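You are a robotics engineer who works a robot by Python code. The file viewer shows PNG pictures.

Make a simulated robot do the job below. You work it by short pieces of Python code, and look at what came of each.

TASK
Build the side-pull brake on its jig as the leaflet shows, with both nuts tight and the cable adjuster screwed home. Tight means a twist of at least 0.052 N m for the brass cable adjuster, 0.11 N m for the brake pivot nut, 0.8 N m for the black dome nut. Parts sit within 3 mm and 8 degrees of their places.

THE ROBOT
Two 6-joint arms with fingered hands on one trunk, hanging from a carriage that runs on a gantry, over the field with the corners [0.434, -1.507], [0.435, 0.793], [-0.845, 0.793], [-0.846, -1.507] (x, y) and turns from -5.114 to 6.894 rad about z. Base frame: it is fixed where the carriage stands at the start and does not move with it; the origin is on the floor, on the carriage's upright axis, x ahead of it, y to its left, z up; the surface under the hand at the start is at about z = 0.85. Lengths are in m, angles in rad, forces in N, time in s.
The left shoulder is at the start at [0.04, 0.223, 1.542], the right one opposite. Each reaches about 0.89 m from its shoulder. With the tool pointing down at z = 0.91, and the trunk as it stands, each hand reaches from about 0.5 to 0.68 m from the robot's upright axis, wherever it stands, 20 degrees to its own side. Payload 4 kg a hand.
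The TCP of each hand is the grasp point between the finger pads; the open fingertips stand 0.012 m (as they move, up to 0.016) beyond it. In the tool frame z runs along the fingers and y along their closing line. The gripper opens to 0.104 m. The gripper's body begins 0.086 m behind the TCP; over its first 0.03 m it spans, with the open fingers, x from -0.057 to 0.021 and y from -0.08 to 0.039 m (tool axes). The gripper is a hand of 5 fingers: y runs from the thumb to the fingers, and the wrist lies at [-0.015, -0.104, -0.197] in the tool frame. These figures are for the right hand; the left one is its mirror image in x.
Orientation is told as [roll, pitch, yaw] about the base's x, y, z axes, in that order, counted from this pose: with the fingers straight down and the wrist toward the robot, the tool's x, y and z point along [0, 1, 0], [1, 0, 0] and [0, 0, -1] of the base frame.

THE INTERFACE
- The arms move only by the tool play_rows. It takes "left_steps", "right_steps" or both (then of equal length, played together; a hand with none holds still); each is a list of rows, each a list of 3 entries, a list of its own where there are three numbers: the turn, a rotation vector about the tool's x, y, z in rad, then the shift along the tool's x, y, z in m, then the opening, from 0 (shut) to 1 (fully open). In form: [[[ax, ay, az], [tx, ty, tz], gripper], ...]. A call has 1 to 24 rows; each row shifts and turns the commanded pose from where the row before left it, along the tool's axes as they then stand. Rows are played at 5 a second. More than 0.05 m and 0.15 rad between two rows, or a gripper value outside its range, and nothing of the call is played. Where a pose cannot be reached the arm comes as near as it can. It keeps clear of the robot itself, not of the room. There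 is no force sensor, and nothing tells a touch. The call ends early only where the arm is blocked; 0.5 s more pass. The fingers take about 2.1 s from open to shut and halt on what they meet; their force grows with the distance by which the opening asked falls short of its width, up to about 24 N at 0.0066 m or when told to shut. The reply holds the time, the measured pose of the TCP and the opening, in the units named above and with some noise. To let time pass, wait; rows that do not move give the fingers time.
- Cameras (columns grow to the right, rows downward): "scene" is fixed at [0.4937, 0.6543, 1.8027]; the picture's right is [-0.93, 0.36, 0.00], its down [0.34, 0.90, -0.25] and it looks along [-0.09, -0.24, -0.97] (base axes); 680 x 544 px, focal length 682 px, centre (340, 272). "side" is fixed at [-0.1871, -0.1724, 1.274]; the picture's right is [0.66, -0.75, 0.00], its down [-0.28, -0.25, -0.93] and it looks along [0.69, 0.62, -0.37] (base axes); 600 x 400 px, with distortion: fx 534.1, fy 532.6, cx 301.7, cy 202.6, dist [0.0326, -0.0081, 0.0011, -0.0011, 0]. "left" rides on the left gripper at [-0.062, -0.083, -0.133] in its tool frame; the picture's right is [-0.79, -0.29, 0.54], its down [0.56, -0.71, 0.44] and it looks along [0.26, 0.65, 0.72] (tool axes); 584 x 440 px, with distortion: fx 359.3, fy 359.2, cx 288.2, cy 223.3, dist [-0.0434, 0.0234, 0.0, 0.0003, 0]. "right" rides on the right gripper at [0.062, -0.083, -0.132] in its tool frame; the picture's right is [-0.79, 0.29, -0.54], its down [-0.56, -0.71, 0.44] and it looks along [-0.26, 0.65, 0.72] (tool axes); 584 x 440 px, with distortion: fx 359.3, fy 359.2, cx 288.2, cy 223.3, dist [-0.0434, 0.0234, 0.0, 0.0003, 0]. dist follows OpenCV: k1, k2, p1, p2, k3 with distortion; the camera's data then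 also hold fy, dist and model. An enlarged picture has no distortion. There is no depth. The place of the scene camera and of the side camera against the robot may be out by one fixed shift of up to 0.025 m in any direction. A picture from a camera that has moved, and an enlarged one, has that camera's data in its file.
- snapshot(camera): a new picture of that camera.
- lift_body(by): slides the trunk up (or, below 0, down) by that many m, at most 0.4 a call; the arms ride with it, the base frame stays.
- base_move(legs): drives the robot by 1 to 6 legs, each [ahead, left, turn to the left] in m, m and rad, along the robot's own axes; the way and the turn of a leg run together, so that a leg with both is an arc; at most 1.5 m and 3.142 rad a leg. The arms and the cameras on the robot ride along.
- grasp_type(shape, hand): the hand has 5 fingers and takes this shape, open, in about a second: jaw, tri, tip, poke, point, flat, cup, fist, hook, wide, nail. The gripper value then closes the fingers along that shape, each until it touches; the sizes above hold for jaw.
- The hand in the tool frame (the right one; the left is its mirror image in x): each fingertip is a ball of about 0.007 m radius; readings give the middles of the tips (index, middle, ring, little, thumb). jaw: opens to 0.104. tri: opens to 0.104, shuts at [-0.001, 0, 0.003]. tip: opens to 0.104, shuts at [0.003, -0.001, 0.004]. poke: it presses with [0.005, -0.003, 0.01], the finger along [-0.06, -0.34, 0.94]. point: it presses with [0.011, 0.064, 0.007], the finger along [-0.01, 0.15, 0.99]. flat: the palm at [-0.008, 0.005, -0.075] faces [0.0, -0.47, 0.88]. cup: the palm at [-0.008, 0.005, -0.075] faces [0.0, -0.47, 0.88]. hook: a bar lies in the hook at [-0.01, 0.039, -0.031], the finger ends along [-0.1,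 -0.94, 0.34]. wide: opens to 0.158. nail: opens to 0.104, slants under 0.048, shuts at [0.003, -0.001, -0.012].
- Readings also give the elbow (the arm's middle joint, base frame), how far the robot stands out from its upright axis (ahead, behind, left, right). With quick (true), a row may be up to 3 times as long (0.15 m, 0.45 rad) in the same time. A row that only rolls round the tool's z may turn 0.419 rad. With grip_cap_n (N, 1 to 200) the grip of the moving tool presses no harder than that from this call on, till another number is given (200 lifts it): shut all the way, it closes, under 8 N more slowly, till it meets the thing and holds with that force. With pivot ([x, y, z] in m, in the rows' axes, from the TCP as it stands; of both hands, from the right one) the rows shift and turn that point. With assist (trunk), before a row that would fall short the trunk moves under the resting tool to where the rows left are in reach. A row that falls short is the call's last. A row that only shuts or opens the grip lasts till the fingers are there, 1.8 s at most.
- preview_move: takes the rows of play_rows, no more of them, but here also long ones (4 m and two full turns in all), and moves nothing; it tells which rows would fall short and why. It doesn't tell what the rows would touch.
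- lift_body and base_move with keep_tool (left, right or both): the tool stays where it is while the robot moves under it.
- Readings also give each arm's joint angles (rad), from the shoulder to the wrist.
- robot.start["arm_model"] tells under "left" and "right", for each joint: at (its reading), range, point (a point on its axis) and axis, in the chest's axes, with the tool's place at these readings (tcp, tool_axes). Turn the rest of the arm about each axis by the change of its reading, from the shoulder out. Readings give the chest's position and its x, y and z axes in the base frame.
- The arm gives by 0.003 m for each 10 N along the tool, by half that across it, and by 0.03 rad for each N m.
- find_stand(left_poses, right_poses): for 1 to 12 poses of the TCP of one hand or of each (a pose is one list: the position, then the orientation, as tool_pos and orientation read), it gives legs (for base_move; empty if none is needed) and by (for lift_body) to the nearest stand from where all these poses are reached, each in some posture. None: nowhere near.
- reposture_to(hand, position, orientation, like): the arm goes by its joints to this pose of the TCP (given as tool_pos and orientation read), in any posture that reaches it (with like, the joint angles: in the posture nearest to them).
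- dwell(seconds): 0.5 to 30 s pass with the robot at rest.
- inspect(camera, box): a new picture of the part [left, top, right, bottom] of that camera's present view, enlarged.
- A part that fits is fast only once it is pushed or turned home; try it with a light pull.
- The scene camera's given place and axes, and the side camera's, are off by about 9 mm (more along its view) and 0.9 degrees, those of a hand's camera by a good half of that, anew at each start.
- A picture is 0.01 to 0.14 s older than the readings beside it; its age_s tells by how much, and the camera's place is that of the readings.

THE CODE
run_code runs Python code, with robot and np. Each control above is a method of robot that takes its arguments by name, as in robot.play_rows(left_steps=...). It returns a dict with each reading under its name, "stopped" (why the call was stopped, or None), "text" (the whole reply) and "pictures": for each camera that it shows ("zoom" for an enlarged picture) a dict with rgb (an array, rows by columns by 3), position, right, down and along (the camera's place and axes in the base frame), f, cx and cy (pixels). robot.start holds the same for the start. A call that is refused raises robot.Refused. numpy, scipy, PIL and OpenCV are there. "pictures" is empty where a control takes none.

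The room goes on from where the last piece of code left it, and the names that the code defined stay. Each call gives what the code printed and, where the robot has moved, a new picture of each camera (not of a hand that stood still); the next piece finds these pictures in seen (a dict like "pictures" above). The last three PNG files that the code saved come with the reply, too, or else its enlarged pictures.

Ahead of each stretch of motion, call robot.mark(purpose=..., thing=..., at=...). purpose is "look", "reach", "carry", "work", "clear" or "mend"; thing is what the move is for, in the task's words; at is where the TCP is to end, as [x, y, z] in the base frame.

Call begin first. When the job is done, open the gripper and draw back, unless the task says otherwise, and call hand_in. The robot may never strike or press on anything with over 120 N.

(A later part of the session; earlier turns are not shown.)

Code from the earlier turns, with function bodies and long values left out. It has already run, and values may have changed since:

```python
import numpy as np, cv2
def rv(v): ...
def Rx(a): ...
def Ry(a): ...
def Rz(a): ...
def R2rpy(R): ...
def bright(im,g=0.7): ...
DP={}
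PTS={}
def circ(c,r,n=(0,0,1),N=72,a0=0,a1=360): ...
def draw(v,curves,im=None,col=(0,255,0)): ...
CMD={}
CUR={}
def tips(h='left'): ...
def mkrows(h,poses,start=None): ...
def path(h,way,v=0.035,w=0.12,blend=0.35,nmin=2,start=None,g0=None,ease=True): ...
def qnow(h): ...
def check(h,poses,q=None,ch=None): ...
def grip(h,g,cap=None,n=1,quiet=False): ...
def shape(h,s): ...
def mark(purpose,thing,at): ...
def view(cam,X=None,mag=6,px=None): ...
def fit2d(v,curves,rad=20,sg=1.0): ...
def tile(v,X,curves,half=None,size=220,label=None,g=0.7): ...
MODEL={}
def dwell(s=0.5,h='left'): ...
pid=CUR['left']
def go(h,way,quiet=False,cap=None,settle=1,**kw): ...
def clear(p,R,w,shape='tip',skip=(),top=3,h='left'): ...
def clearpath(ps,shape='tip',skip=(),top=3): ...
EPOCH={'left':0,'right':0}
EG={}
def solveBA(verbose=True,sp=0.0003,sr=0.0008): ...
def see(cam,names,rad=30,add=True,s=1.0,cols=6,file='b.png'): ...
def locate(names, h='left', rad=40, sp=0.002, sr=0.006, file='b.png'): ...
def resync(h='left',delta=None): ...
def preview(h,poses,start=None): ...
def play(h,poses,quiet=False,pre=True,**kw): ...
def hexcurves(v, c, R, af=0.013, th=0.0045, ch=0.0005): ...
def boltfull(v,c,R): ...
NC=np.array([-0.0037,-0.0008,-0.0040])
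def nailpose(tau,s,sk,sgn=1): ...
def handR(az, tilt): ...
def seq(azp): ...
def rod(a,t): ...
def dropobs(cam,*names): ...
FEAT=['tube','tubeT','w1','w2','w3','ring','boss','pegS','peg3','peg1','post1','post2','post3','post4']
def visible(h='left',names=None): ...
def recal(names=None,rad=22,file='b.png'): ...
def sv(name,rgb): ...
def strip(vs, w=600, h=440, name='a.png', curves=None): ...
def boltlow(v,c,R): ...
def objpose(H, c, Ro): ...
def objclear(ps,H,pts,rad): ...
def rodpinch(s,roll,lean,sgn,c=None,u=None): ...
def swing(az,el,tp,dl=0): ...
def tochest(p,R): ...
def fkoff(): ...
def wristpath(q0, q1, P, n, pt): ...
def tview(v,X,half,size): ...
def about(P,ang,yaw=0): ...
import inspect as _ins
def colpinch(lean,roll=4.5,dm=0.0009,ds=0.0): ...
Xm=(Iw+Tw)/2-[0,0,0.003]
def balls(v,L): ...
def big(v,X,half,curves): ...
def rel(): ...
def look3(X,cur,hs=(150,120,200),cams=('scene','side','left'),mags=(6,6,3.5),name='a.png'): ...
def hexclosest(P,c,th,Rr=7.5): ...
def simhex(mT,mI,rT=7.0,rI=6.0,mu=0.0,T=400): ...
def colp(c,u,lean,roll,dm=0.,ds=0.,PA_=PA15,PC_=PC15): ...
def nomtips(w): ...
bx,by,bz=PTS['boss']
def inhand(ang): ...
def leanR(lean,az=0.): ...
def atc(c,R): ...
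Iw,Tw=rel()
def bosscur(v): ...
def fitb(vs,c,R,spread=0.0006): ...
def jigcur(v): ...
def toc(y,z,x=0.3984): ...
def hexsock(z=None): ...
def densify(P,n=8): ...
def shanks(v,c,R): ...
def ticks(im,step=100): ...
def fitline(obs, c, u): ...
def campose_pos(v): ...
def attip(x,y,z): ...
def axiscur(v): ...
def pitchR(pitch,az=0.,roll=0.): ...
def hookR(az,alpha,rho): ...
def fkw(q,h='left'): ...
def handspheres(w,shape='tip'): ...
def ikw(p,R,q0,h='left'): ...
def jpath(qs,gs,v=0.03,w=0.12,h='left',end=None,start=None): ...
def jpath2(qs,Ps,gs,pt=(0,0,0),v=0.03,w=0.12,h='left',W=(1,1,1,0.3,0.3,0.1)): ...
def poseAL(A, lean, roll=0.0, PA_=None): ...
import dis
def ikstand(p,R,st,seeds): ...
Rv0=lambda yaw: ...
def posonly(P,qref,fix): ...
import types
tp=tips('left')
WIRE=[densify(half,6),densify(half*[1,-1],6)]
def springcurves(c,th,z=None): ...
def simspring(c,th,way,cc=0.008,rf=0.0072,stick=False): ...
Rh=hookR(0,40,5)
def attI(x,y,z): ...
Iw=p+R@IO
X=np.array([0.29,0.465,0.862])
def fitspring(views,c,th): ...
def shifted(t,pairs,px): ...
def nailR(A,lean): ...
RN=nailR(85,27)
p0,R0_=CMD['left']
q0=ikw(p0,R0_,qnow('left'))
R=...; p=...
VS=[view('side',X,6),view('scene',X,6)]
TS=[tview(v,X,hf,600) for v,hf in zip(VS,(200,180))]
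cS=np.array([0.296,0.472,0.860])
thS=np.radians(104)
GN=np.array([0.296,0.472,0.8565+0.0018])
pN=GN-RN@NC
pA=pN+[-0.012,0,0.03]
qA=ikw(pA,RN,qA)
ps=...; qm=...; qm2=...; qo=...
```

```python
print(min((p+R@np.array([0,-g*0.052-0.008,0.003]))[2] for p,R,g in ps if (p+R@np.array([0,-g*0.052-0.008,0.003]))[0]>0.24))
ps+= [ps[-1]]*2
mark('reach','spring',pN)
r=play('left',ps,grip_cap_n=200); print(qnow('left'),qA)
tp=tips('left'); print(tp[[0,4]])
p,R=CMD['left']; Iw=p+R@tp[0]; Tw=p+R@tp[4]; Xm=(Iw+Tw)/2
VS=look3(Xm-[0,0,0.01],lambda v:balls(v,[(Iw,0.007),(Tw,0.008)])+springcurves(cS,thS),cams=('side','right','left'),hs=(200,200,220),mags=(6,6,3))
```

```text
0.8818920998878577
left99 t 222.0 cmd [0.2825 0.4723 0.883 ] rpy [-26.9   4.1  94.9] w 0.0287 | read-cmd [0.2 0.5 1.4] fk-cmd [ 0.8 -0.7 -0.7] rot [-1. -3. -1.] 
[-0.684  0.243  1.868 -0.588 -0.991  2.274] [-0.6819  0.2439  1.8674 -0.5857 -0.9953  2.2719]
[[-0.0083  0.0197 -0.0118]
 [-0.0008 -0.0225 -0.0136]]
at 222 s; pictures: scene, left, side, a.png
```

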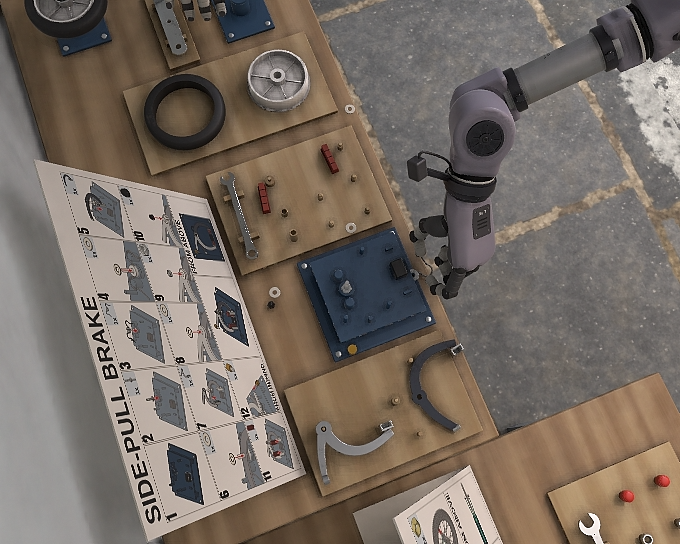

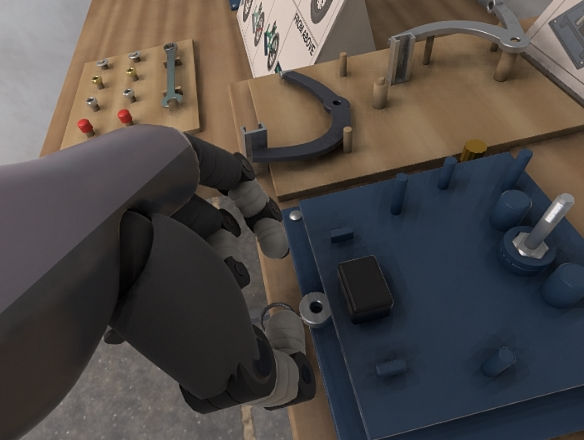

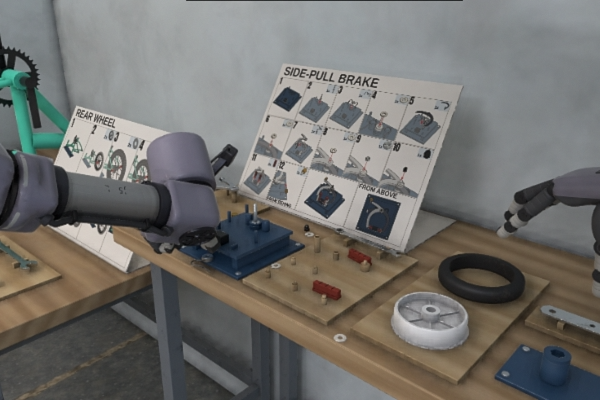

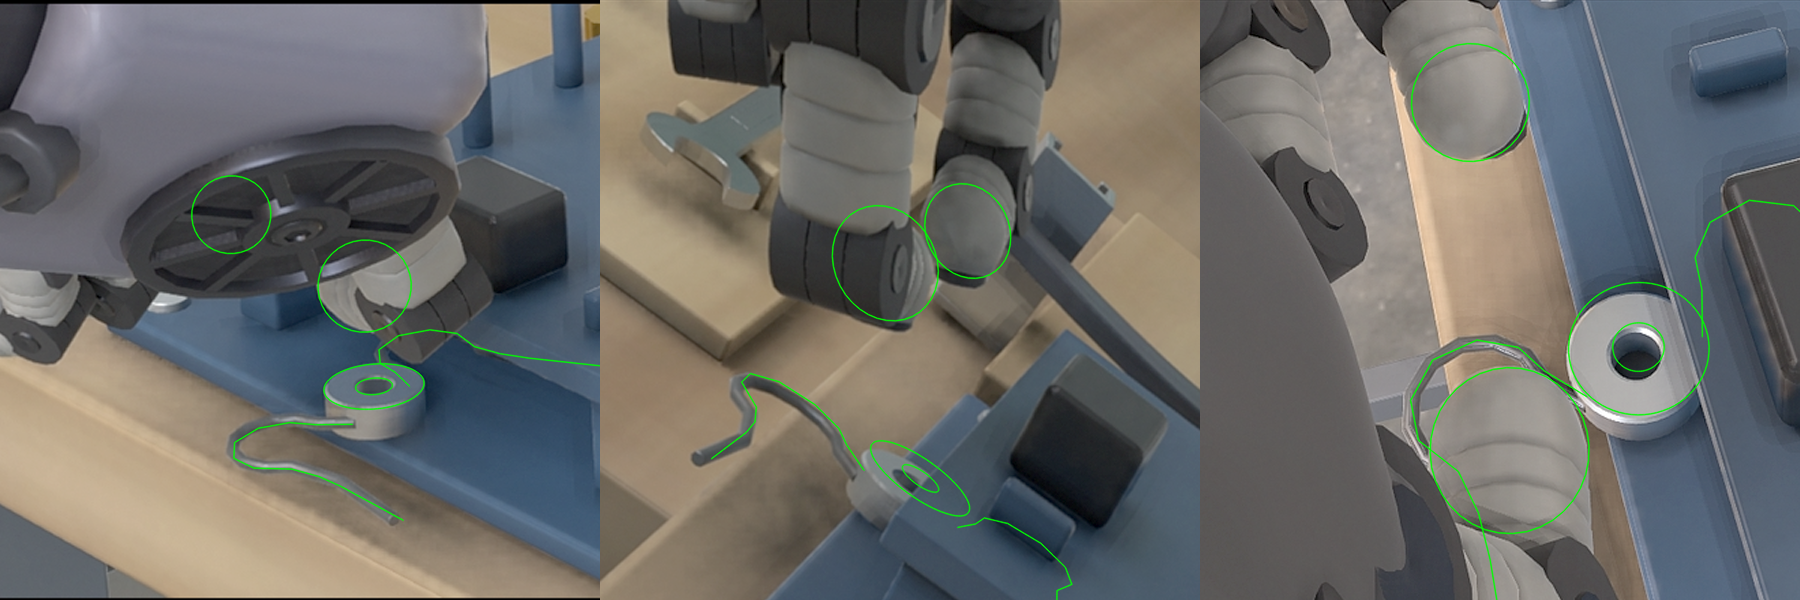

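```python
FEAT[:]=[n for n in FEAT if n!='boss']
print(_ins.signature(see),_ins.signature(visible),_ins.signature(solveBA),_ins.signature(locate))
dis.dis(resync)
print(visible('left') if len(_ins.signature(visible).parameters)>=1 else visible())
```

```text
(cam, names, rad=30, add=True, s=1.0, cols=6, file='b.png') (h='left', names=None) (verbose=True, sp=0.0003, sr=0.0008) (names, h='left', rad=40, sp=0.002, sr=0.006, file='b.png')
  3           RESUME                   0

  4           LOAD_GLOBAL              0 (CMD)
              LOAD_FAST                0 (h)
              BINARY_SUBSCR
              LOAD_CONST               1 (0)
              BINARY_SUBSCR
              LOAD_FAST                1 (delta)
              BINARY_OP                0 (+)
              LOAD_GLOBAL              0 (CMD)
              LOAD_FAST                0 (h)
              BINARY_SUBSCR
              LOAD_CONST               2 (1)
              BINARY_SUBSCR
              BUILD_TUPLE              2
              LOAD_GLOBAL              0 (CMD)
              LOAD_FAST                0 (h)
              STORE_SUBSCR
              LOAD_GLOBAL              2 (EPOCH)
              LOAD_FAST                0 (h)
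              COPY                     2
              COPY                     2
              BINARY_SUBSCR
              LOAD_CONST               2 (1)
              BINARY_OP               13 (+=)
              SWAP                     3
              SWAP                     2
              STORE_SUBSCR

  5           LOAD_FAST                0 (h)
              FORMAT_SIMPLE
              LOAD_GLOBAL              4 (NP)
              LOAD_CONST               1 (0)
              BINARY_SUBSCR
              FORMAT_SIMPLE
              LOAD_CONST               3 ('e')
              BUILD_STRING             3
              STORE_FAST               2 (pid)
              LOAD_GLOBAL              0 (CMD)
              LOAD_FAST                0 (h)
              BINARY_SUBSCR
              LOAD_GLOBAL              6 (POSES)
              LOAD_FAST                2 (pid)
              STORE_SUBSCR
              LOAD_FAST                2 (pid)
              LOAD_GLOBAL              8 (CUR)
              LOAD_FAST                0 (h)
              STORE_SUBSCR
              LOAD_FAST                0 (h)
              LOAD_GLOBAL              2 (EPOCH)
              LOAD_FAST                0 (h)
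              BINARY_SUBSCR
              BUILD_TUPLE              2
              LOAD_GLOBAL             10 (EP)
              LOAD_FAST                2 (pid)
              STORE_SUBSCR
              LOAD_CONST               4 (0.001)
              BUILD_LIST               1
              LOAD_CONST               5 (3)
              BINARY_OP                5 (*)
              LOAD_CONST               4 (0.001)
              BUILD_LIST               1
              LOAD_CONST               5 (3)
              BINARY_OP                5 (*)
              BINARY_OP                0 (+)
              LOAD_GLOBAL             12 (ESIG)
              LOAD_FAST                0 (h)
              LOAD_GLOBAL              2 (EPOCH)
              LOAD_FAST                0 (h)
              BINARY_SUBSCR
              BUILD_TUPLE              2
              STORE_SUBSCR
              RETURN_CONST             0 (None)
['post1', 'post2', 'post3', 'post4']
at 222 s; pictures: none, as the robot has not moved
```

```python
recal()
pid=CUR['left']; print(pid,DP.get(pid),EPOCH, {k:np.round(v,4) for k,v in EG.items()})
```

```text
['post1', 'post2', 'post3', 'post4']
Traceback (most recent call last):
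  File "code165", line 1, in <module>
    recal()
    ~~~~~^^
  File "code68", line 12, in recal
    ks=visible('left',names); print(ks); see('left',ks,rad,file=file,cols=8); solveBA(False)
                                         ~~~^^^^^^^^^^^^^^^^^^^^^^^^^^^^^^^^
TypeError: shifted() missing 1 required positional argument: 'px'
at 222 s; pictures: 710_zoom.png
```

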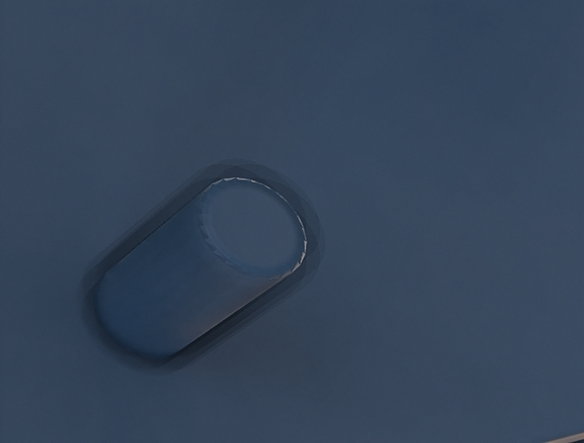

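```python
mine='colpinch rel look3 balls big hexclosest simhex colp nomtips inhand leanR atc bosscur fitb jigcur toc hexsock densify shanks ticks fitline campose_pos attip axiscur pitchR hookR fkw jpath ikw jpath2 poseAL ikstand Rv0 posonly names springcurves simspring attI fitspring shifted nailR half hub used res best cur up lo ok al az rho lean roll'.split()
def gnames(c):
    o={i.argval for i in dis.get_instructions(c) if i.opname=='LOAD_GLOBAL'}
    for k in c.co_consts:
        if isinstance(k,types.CodeType): o|=gnames(k)
    return o
import re
for n,f in list(globals().items()):
    if isinstance(f,types.FunctionType) and f.__globals__ is globals():
        m=re.search(r'(\d+)',f.__code__.co_filename)
        if m and int(m.group(1))<98:
            hit=gnames(f.__code__)&set(mine)
            if hit: print(n,f.__code__.co_filename,hit)
            bad=[g_ for g_ in gnames(f.__code__) if g_ in globals() and not callable(globals()[g_]) and g_.islower() and g_ not in ('np','robot','st','rng','cv2')]
            if bad: print('   data',n,bad)
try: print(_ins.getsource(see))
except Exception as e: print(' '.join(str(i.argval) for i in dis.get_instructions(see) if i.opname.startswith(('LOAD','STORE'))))
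```

```text
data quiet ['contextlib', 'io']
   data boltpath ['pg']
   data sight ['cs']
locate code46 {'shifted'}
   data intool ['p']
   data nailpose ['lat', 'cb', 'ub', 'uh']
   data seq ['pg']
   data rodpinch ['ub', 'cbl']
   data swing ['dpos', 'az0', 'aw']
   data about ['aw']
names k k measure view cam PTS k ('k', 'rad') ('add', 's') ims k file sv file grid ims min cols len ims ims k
at 222 s; pictures: none, as the robot has not moved
```

```python
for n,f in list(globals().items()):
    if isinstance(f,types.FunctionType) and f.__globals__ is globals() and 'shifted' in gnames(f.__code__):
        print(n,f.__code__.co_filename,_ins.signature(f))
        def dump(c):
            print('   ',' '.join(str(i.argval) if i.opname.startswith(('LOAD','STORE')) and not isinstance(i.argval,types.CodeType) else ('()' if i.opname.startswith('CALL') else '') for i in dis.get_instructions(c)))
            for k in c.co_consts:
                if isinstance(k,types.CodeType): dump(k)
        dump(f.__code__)
dump(fit2d.__code__); dump(draw.__code__); dump(tile.__code__)
```

```text
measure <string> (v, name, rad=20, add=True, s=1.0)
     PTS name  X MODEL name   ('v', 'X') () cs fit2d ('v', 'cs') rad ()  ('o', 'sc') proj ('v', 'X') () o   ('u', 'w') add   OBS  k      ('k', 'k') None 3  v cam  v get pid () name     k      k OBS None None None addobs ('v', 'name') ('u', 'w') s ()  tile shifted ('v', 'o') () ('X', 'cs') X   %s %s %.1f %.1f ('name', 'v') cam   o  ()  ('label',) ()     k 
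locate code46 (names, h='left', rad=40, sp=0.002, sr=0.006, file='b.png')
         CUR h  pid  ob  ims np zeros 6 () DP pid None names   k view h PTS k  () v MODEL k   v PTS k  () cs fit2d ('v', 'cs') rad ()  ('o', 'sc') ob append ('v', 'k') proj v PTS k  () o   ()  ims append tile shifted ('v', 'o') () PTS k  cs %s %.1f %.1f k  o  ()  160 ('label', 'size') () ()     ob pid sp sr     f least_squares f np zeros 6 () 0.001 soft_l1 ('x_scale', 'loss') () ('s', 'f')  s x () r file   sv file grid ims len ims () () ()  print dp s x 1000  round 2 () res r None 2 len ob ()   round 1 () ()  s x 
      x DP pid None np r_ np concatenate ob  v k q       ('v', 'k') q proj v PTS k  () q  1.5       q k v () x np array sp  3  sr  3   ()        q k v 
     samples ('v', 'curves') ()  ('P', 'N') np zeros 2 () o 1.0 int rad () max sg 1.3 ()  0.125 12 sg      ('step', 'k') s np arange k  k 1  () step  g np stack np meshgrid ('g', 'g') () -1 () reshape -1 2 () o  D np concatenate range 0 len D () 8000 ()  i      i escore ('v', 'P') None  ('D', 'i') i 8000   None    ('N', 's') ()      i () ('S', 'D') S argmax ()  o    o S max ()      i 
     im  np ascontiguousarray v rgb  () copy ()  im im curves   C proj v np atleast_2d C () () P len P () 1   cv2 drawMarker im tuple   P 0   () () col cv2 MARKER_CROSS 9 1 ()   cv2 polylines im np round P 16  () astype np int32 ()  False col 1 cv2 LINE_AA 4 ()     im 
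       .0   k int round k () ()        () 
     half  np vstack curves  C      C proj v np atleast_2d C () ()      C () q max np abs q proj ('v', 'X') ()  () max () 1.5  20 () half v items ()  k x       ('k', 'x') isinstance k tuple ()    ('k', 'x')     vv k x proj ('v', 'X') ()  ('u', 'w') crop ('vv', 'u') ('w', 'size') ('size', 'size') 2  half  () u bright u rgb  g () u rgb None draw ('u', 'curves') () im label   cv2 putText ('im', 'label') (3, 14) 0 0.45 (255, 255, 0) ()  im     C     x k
at 222 s; pictures: none, as the robot has not moved
```

```python
def shifted(v,o):
    d={k:x for k,x in v.items() if not isinstance(k,tuple)}; d['cx']=v['cx']+o[0]; d['cy']=v['cy']+o[1]; return d
print(visible('left',['post1','post2','post3','post4','pegD','pegD2','adj','rivC','rivD','rivA']),visible('right',FEAT))
xl=locate(['post1','post2','post3','post4','pegD','pegD2'],'left',rad=30,sp=0.002,sr=0.002,file='a.png')
xr=locate(['tube','tubeT','w2','w3','pegS','peg3','peg1','post1','post2','post4'],'right',rad=30,sp=0.002,sr=0.003,file='b.png')
```

```text
['post1', 'post2', 'post3', 'post4', 'pegD', 'pegD2', 'adj'] ['tube', 'tubeT', 'w1', 'w2', 'ring', 'peg3', 'peg1', 'post1', 'post2', 'post3', 'post4']
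Traceback (most recent call last):
  File "code168", line 4, in <module>
    xl=locate(['post1','post2','post3','post4','pegD','pegD2'],'left',rad=30,sp=0.002,sr=0.002,file='a.png')
  File "code46", line 6, in locate
    v=view(h,PTS[k]); cs=MODEL[k](v,PTS[k]); o,sc=fit2d(v,cs,rad); ob.append((v,k,proj(v,PTS[k])+o))
                         ~~~~~^^^
KeyError: 'pegD'
at 222 s; pictures: 713_zoom.png, 714_zoom.png, 715_zoom.png
```

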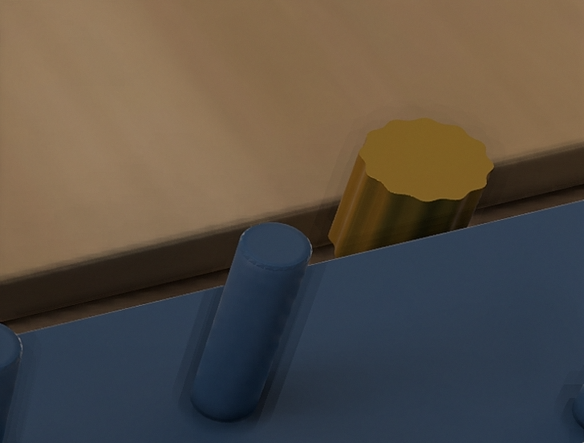

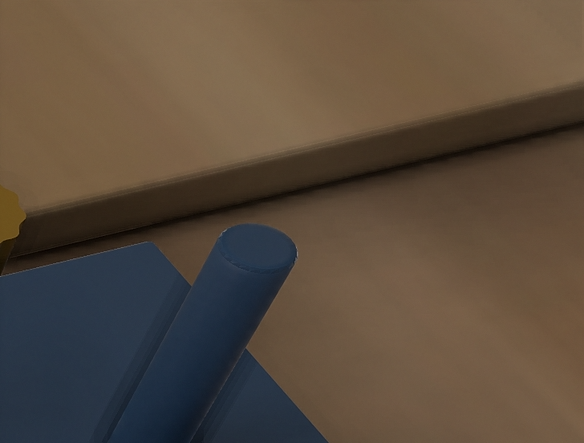

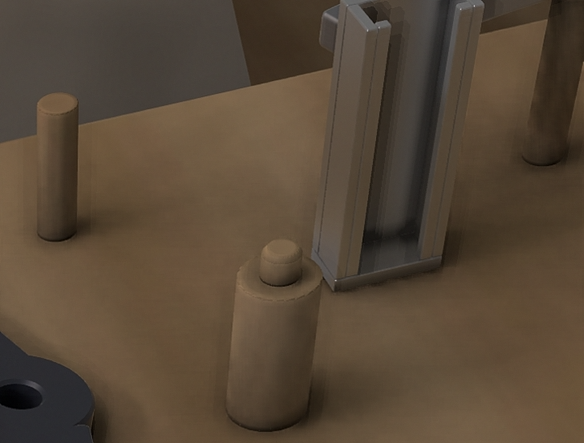

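```python
print(list(MODEL.keys()))
PTS['hub']=np.array([0.296,0.472,0.8635]); MODEL['hub']=lambda v,X:[circ(X,0.0087),circ(X,0.0033)]
PTS['bigR']=np.array([bx+0.004,by-0.0215,0.9025]); PTS['bigL']=np.array([bx+0.004,by+0.0215,0.9025])
xl=locate(['post1','post2','post3','post4','hub'],'left',rad=30,sp=0.002,sr=0.002,file='a.png')
xr=locate(['tube','tubeT','w2','w1','peg3','peg1','post1','post2','post4'],'right',rad=30,sp=0.002,sr=0.003,file='b.png')
```

```text
['w1', 'w2', 'w3', 'bolttop', 'tube', 'ring', 'pegS', 'boss', 'rivA', 'rivC', 'rivD', 'peg1', 'tubeT', 'post1', 'post2', 'post3', 'post4', 'wheelhub', 'peg3']
dp [ 0.91  0.78  0.87 -0.42  0.31 -0.05] res [-0.2 -0.4  1.2  0.3  1.9  0.7 -0.6 -1.8 -1.8  0.6]
dp [ 0.01  1.52  1.31  0.1   1.52 -0.87] res [-0.  -0.3 -0.   0.8 -0.4  0.1  0.1  0.7 -0.6 -9.6  1.4  5.6  2.1 -3.  -0.2 -0.3 -0.8  0.2]
at 222 s; pictures: a.png, b.png
```

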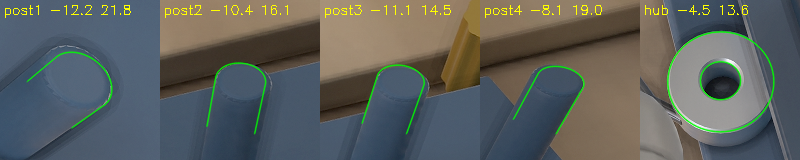

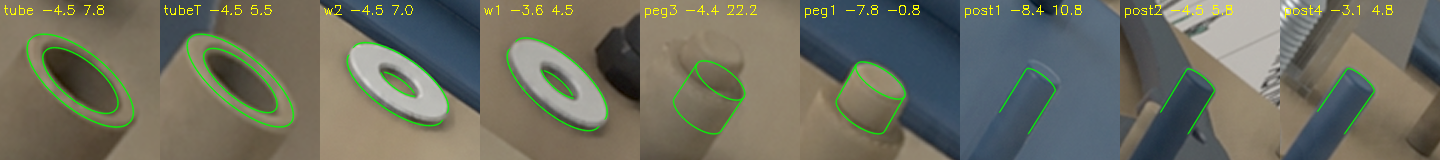

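```python
resync('left',xl[:3]); DPR=DP[CUR['right']].copy()
GN=np.array([0.2975,0.4720,0.8565+0.0021]); pN=GN-RN@NC
for nm,b in (('I',[-0.007,0.0145,-0.012]),('T',[-0.0005,-0.017,-0.0132])): print(nm,(pN+RN@b).round(4))
r=go('left',[(pN+[-0.0045,0,0.010],RN,0.27),(pN,RN,0.27)],v=0.006,settle=3)
tp=tips('left'); print(tp[[0,4]])
p,R=CMD['left']; Iw=p+R@tp[0]; Tw=p+R@tp[4]
VS=look3(cS,lambda v:balls(v,[(Iw,0.007),(Tw,0.008)])+springcurves(cS,thS),cams=('side','right','left'),hs=(170,150,220),mags=(6,6,3))
```

```text
I [0.2955 0.4877 0.8661]
T [0.2919 0.4558 0.8665]
left100 t 224.3 cmd [0.296  0.4723 0.8533] rpy [-26.9   4.1  94.9] w 0.0287 | read-cmd [-2.2  0.9  0.2] fk-cmd [-0.3 -0.6 -0.7] rot [-1. -3. -1.] 
[[-0.0083  0.0197 -0.0118]
 [-0.0008 -0.0225 -0.0136]]
at 224 s; pictures: scene, left, side, a.png
```

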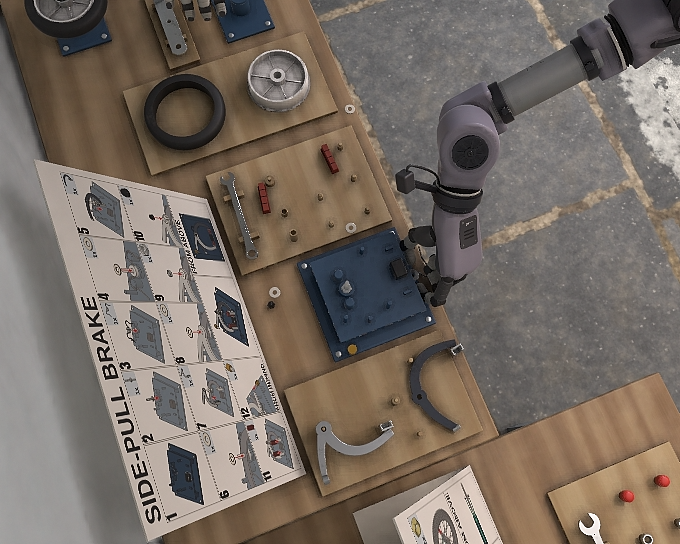

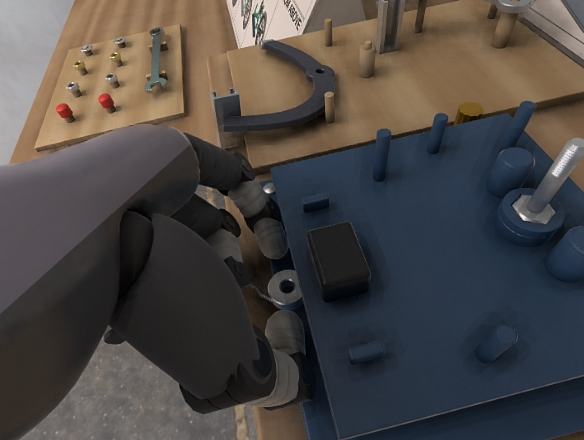

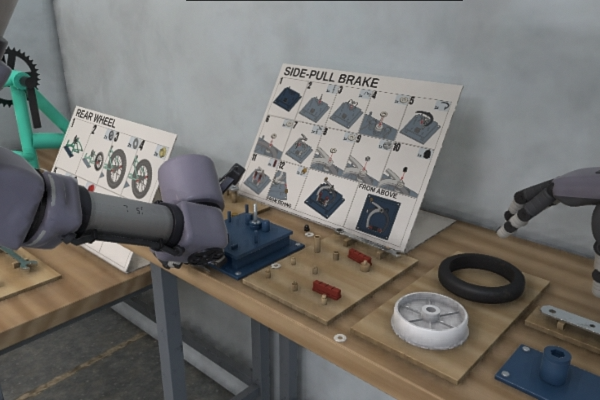

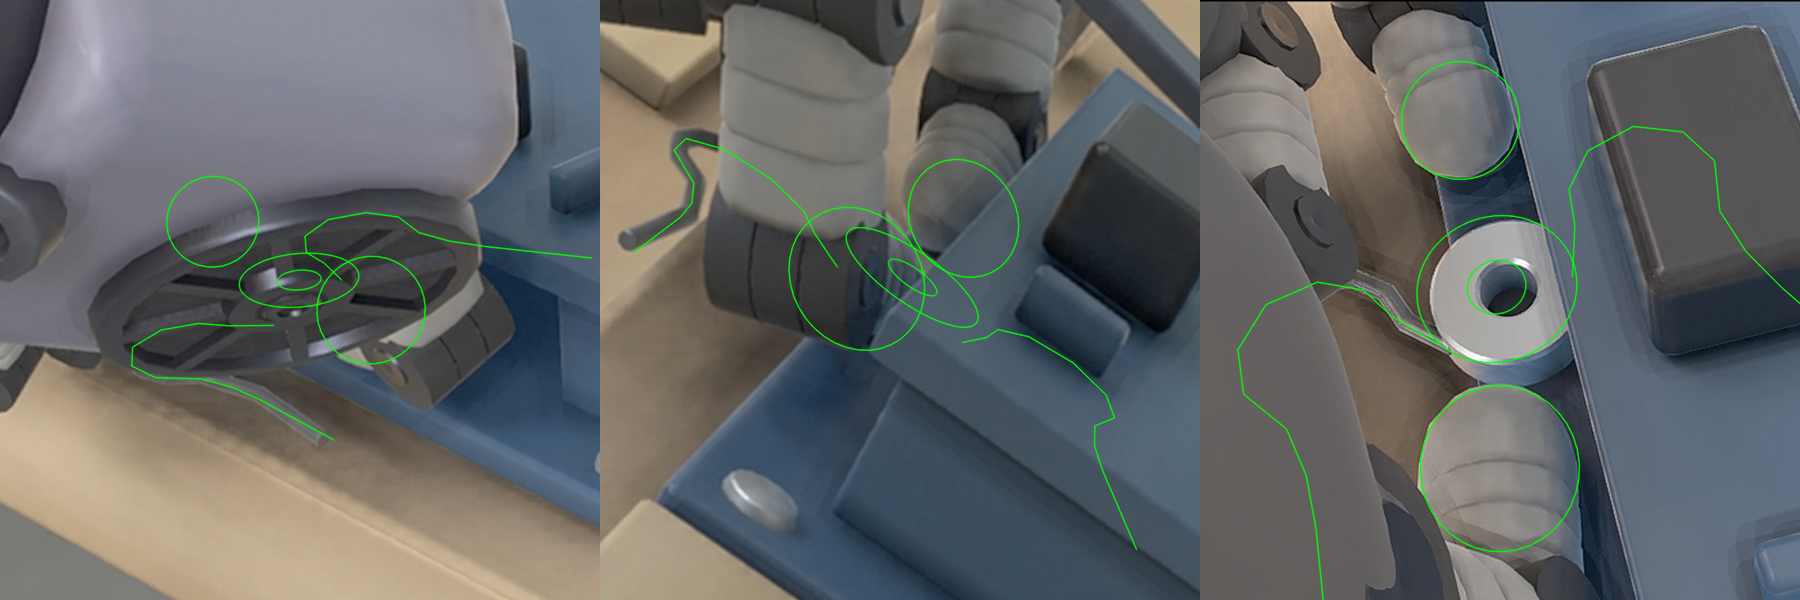

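```python
r=go('left',[(pN+[0.001,0,-0.0013],RN,0.27)],v=0.003,settle=1)
print(tips('left')[[0,4]])
r=grip('left',0.0,cap=5,n=2)
tp=tips('left'); print(tp[[0,4]])
p,R=CMD['left']; Iw=p+R@tp[0]; Tw=p+R@tp[4]
VS=look3(cS,lambda v:springcurves(cS,thS),cams=('side','right','left'),hs=(170,150,220),mags=(6,6,3))
```

```text
left101 t 225.2 cmd [0.297  0.4723 0.852 ] rpy [-26.9   4.1  94.9] w 0.0287 | read-cmd [-0.9 -0.6  1.8] fk-cmd [-0.3 -1.8 -0.5] rot [-1. -3. -1.] 
[[-0.0083  0.0197 -0.0118]
 [-0.0008 -0.0225 -0.0136]]
left102 t 226.7 cmd [0.297  0.4723 0.852 ] rpy [-26.9   4.1  94.9] w 0.0122 | read-cmd [-0.9 -0.5  2.3] fk-cmd [-0.4 -0.8 -0.2] rot [-1. -3. -1.] 
[[-0.0067  0.0104 -0.0118]
 [-0.0012 -0.0171 -0.0123]]
at 227 s; pictures: scene, left, side, a.png
```

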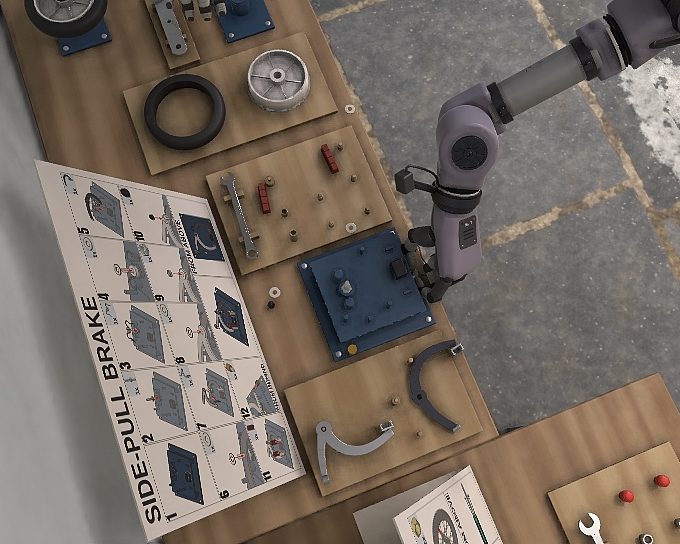

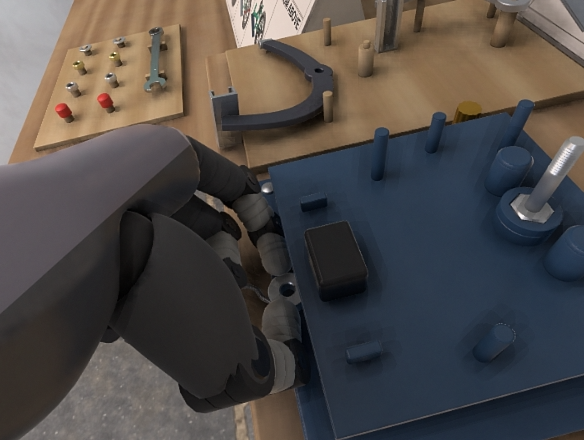

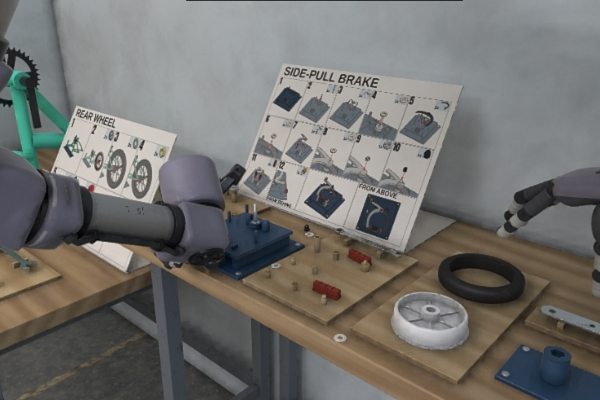

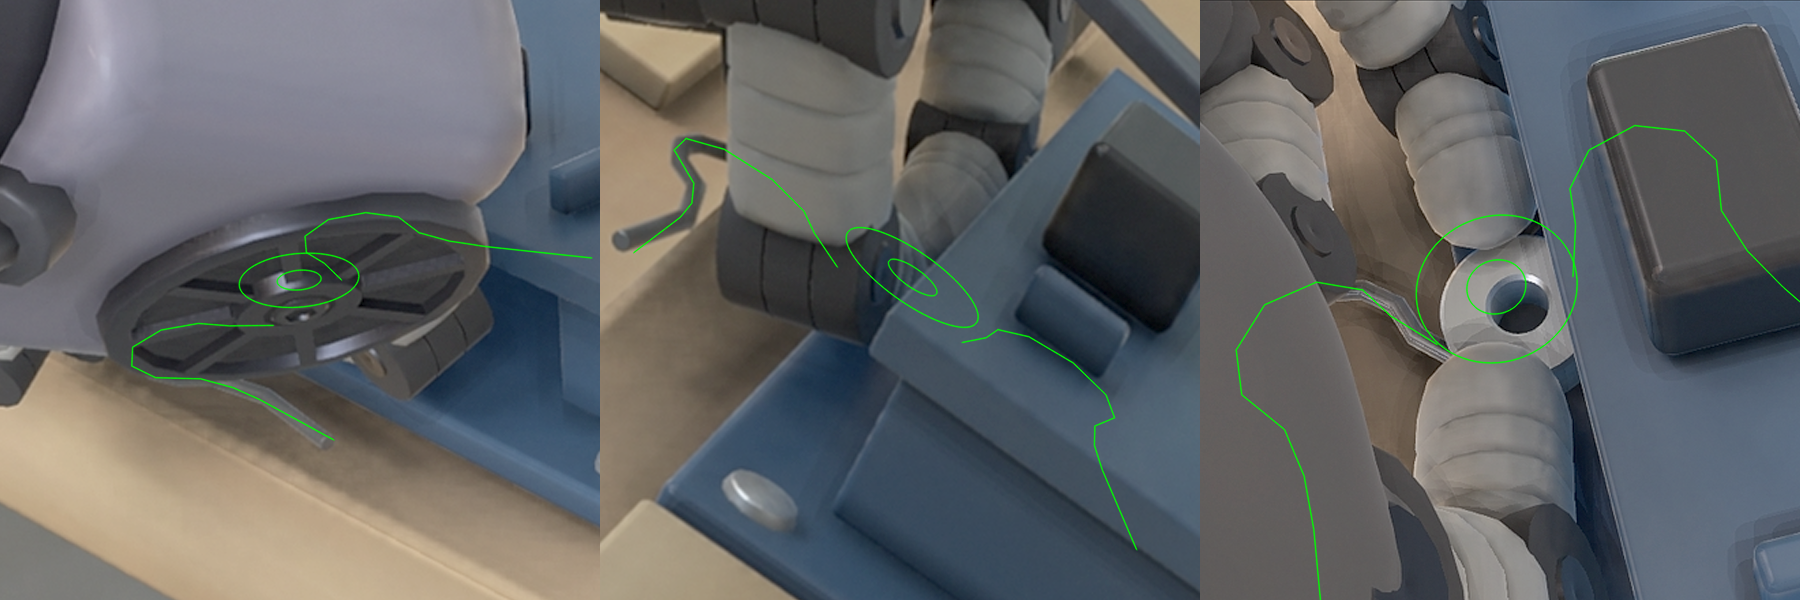

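```python
p0,R0_=CMD['left']
mark('carry','spring',p0+[-0.004,0,0.007])
r=go('left',[(p0+[-0.004,0,0.007],R0_,0.0)],v=0.003,settle=3)
tp=tips('left'); print(tp[[0,4]])
c1=cS+[-0.003,-0.002,0.006]
VS=look3(c1,lambda v:springcurves(c1,thS),cams=('scene','right','left'),hs=(200,170,220),mags=(6,6,3))
```

```text
left103 t 228.5 cmd [0.293  0.4723 0.859 ] rpy [-26.9   4.1  94.9] w 0.0113 | read-cmd [-1.3  0.7  0.4] fk-cmd [-0.8 -1.  -0.8] rot [-1. -3. -1.] 
[[-0.0067  0.0104 -0.0118]
 [ 0.0002 -0.0169 -0.0132]]
at 229 s; pictures: scene, left, side, a.png
```

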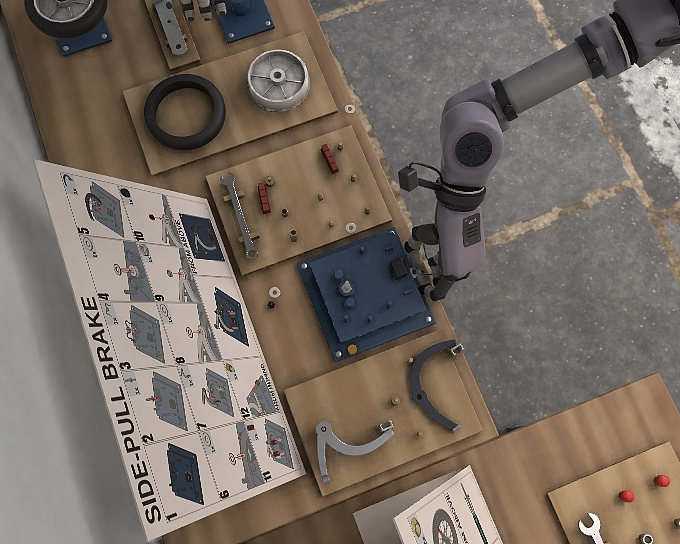

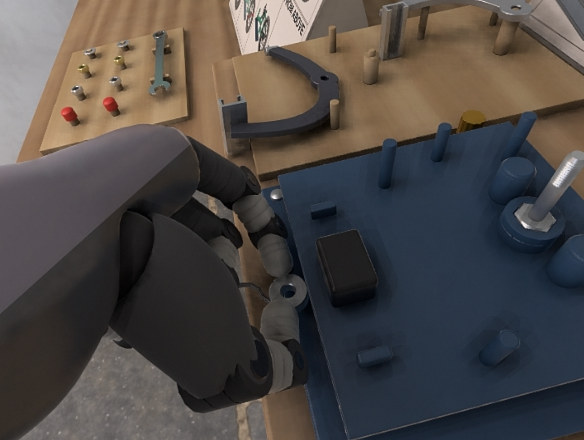

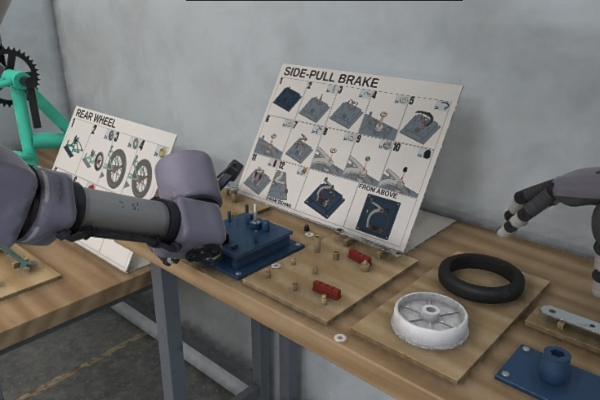

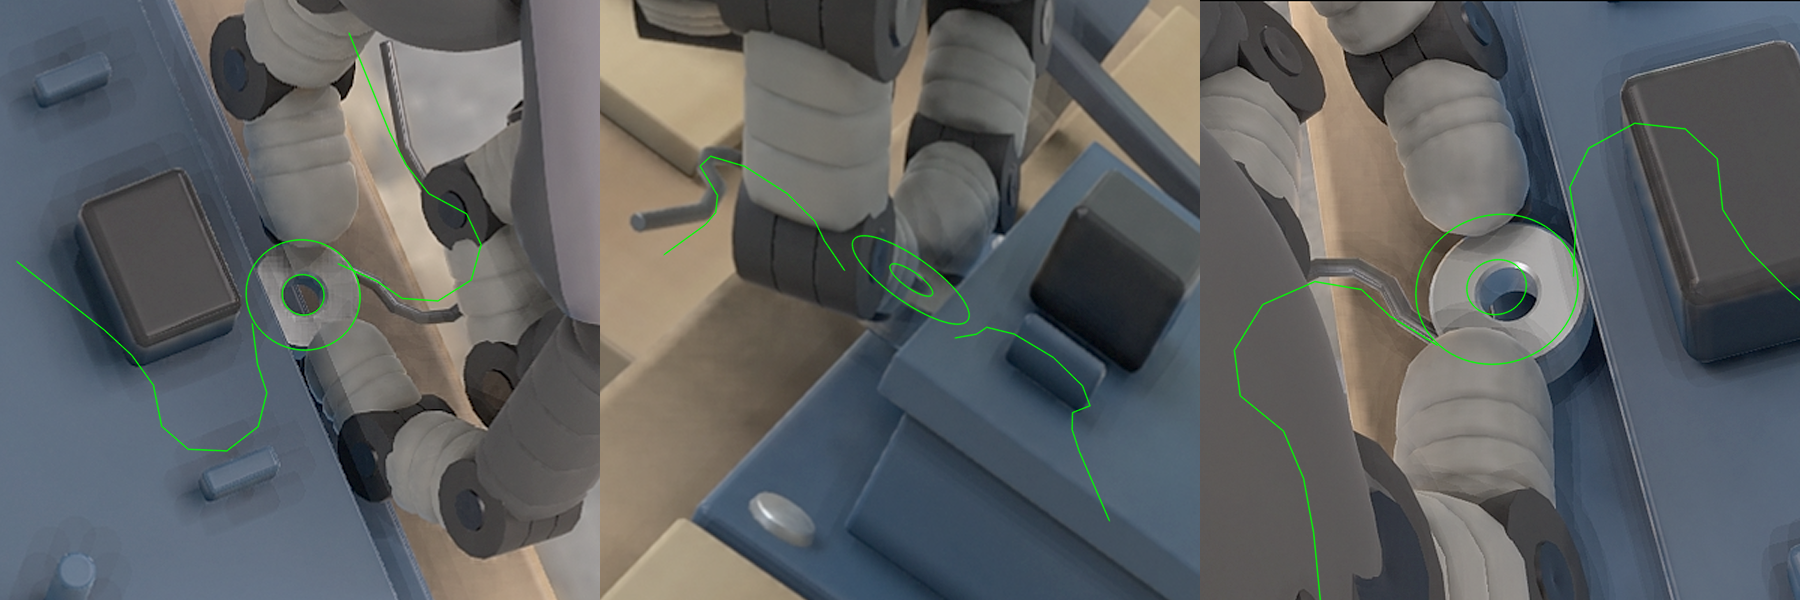

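```python
p0,R0_=CMD['left']; c1=np.array([0.2925,0.470,0.8665]); R1=Ry(np.radians(8))@Rz(thS)
Hs_=(R0_.T@(c1-p0),R0_.T@R1)
def about_hub(c,dyaw):
    R=Rz(np.radians(dyaw))@R0_; return (np.array(c)-R@Hs_[0],R,0.0)
way=[about_hub([0.277,0.470,0.8685],0),about_hub([0.2625,0.470,0.872],-11),about_hub([0.2615,0.470,0.897],-16),about_hub([0.285,0.468,0.925],-42),about_hub([0.34,0.465,0.938],-80),about_hub([0.372,0.463,0.942],-103)]
ps=path('left',way,v=0.012,w=0.10,blend=0.25)
wp=np.c_[np.vstack(WIRE),np.zeros(len(np.vstack(WIRE)))]
print(len(ps),clearpath(ps,'nail',top=4,skip=('base',)),objclear(ps,Hs_,wp,0.001))
q=check('left',ps); print(q[0][::4].round(2),q[1])
Rend=way[-1][1]; pend=np.array([bx,by,0.8984])-Rend@Hs_[0]
for dl in (0,8):
    Rr=Rx(np.radians(-dl))@Rend; print(dl,np.degrees(R2rpy(Rr)).round(0),clear(np.array([bx,by,0.8984])-Rr@Hs_[0],Rr,0.013,'nail',top=6))
```

```text
23 [(4.6, 'index', 'deck', 0), (6.6, 'thumb', 'deck', 0), (12.1, 'thumb', 'table', 0), (13.1, 'index', 'bolt', 20)] [(0.004, 'base', 0), (0.0049, 'deck', 4), (0.0075, 'block', 7), (0.0092, 'table', 0)]
[[-0.63  0.22  1.77 -0.62 -0.94  2.29]
 [-0.79  0.34  1.83 -0.6  -0.76  2.26]
 [-0.89  0.54  1.92 -0.49 -0.61  2.14]
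 [-0.92  0.77  1.9  -0.31 -0.37  1.92]
 [-0.83  0.94  1.93  0.47 -0.27  1.06]
 [-0.6   1.06  1.86  1.42 -0.5   0.03]] 0.22326826174246517
0 [-27.   4.  -8.] [(0.4, 'thumb', 'boss'), (1.3, 'thumb', 'bolt'), (2.2, 'index', 'boss'), (5.0, 'index', 'bolt'), (5.7, 'ring', 'post4'), (6.5, 'index', 'bigR')]
8 [-35.   3.  -8.] [(-0.3, 'thumb', 'boss'), (1.3, 'ring', 'post4'), (1.6, 'thumb', 'bolt'), (2.5, 'index', 'boss'), (4.7, 'middle', 'post4'), (4.9, 'index', 'bolt')]
at 229 s; pictures: none, as the robot has not moved
```

```python
def about_hub(c,dyaw,dl=0.):
    R=Rz(np.radians(dyaw))@rv(np.array([np.cos(np.radians(85)),np.sin(np.radians(85)),0])*np.radians(-dl))@R0_; return (np.array(c)-R@Hs_[0],R,0.0)
print(np.degrees(R2rpy(about_hub([0,0,0],0,8)[1])))
for dl in (0,-8,-15):
    way=[about_hub([0.277,0.470,0.8685],0),about_hub([0.2625,0.470,0.872],-11),about_hub([0.2615,0.470,0.900],-14,dl*0.3),about_hub([0.29,0.466,0.932],-35,dl),about_hub([0.345,0.462,0.946],-72,dl),about_hub([0.376,0.462,0.945],-103,4)]
    ps=path('left',way,v=0.012,w=0.10,blend=0.25)
    q=check('left',ps); print(dl,len(ps),np.abs(q[0][:,4]).min().round(2),np.abs(np.diff(q[0],axis=0)).max(0).round(2),objclear(ps,Hs_,wp,0.001),clearpath(ps[2:],'nail',top=2,skip=('base',)))
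```

```text
[-34.6493   5.3692  94.3734]
0 24 0.31 [0.09 0.07 0.06 0.3  0.12 0.3 ] [(0.004, 'base', 0), (0.0048, 'deck', 4), (0.0084, 'block', 7), (0.0092, 'table', 0)] [(15.3, 'thumb', 'table', 0), (16.5, 'index', 'table', 0)]
-8 24 0.41 [0.09 0.05 0.06 0.31 0.1  0.3 ] [(0.004, 'base', 0), (0.0047, 'deck', 4), (0.0073, 'block', 7), (0.0092, 'table', 0)] [(15.4, 'thumb', 'table', 0), (16.6, 'index', 'bolt', 21)]
-15 25 0.46 [0.08 0.06 0.07 0.31 0.1  0.28] [(0.004, 'base', 0), (0.0051, 'deck', 4), (0.0071, 'block', 7), (0.0092, 'table', 0)] [(15.4, 'thumb', 'table', 0), (16.6, 'index', 'bolt', 22)]
at 229 s; pictures: none, as the robot has not moved
```

```python
dl=-11
way=[about_hub([0.277,0.470,0.8685],0),about_hub([0.2625,0.470,0.872],-11),about_hub([0.2615,0.470,0.900],-14,dl*0.3),about_hub([0.29,0.466,0.932],-35,dl),about_hub([0.345,0.462,0.944],-72,dl),about_hub([0.385,0.462,0.943],-103,2)]
ps=path('left',way,v=0.0125,w=0.105,blend=0.25); print(len(ps))
mark('carry','spring',way[-1][0])
r=play('left',ps)
r=dwell(0.5)
tp=tips('left'); print(tp[[0,4]],qnow('left'))
p,R=CMD['left']; c2=p+R@Hs_[0]; R2=R@Hs_[1]
def springfull(v,c,R):
    n=R[:,2]; return [c+np.c_[w,np.zeros(len(w))]@R.T for w in WIRE]+[circ(c+n*0.0035,0.009,n),circ(c+n*0.0035,0.0033,n)]
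VS=[view('side',c2,5),view('right',c2,5),view('left',c2,2),view('scene',c2,6)]
TS=[tview(v,c2,hf,470) for v,hf in zip(VS,(200,200,220,200))]
sv('a.png',np.hstack([draw(t,springfull(t,c2,R2),bright(t['rgb'])) for t in TS]))
```

```text
23
left104 t 233.6 cmd [0.3871 0.4608 0.9355] rpy [-28.9   4.2  -8.1] w 0.0111 | read-cmd [-2.6 -0.4 -0. ] fk-cmd [ 0.3 -2.2 -0.3] rot [-4. -2.  0.] 
left105 t 234.1 cmd [0.3871 0.4608 0.9355] rpy [-28.8   4.2  -8.1] w 0.0111 | read-cmd [-2.6 -0.3 -0.1] fk-cmd [-0.3 -1.6 -1. ] rot [-2. -2. -0.] 
[[-0.0067  0.0104 -0.0118]
 [ 0.0002 -0.0163 -0.0128]] [-0.431  0.991  1.758  1.559 -0.712 -0.182]
at 234 s; pictures: scene, left, side, a.png
```

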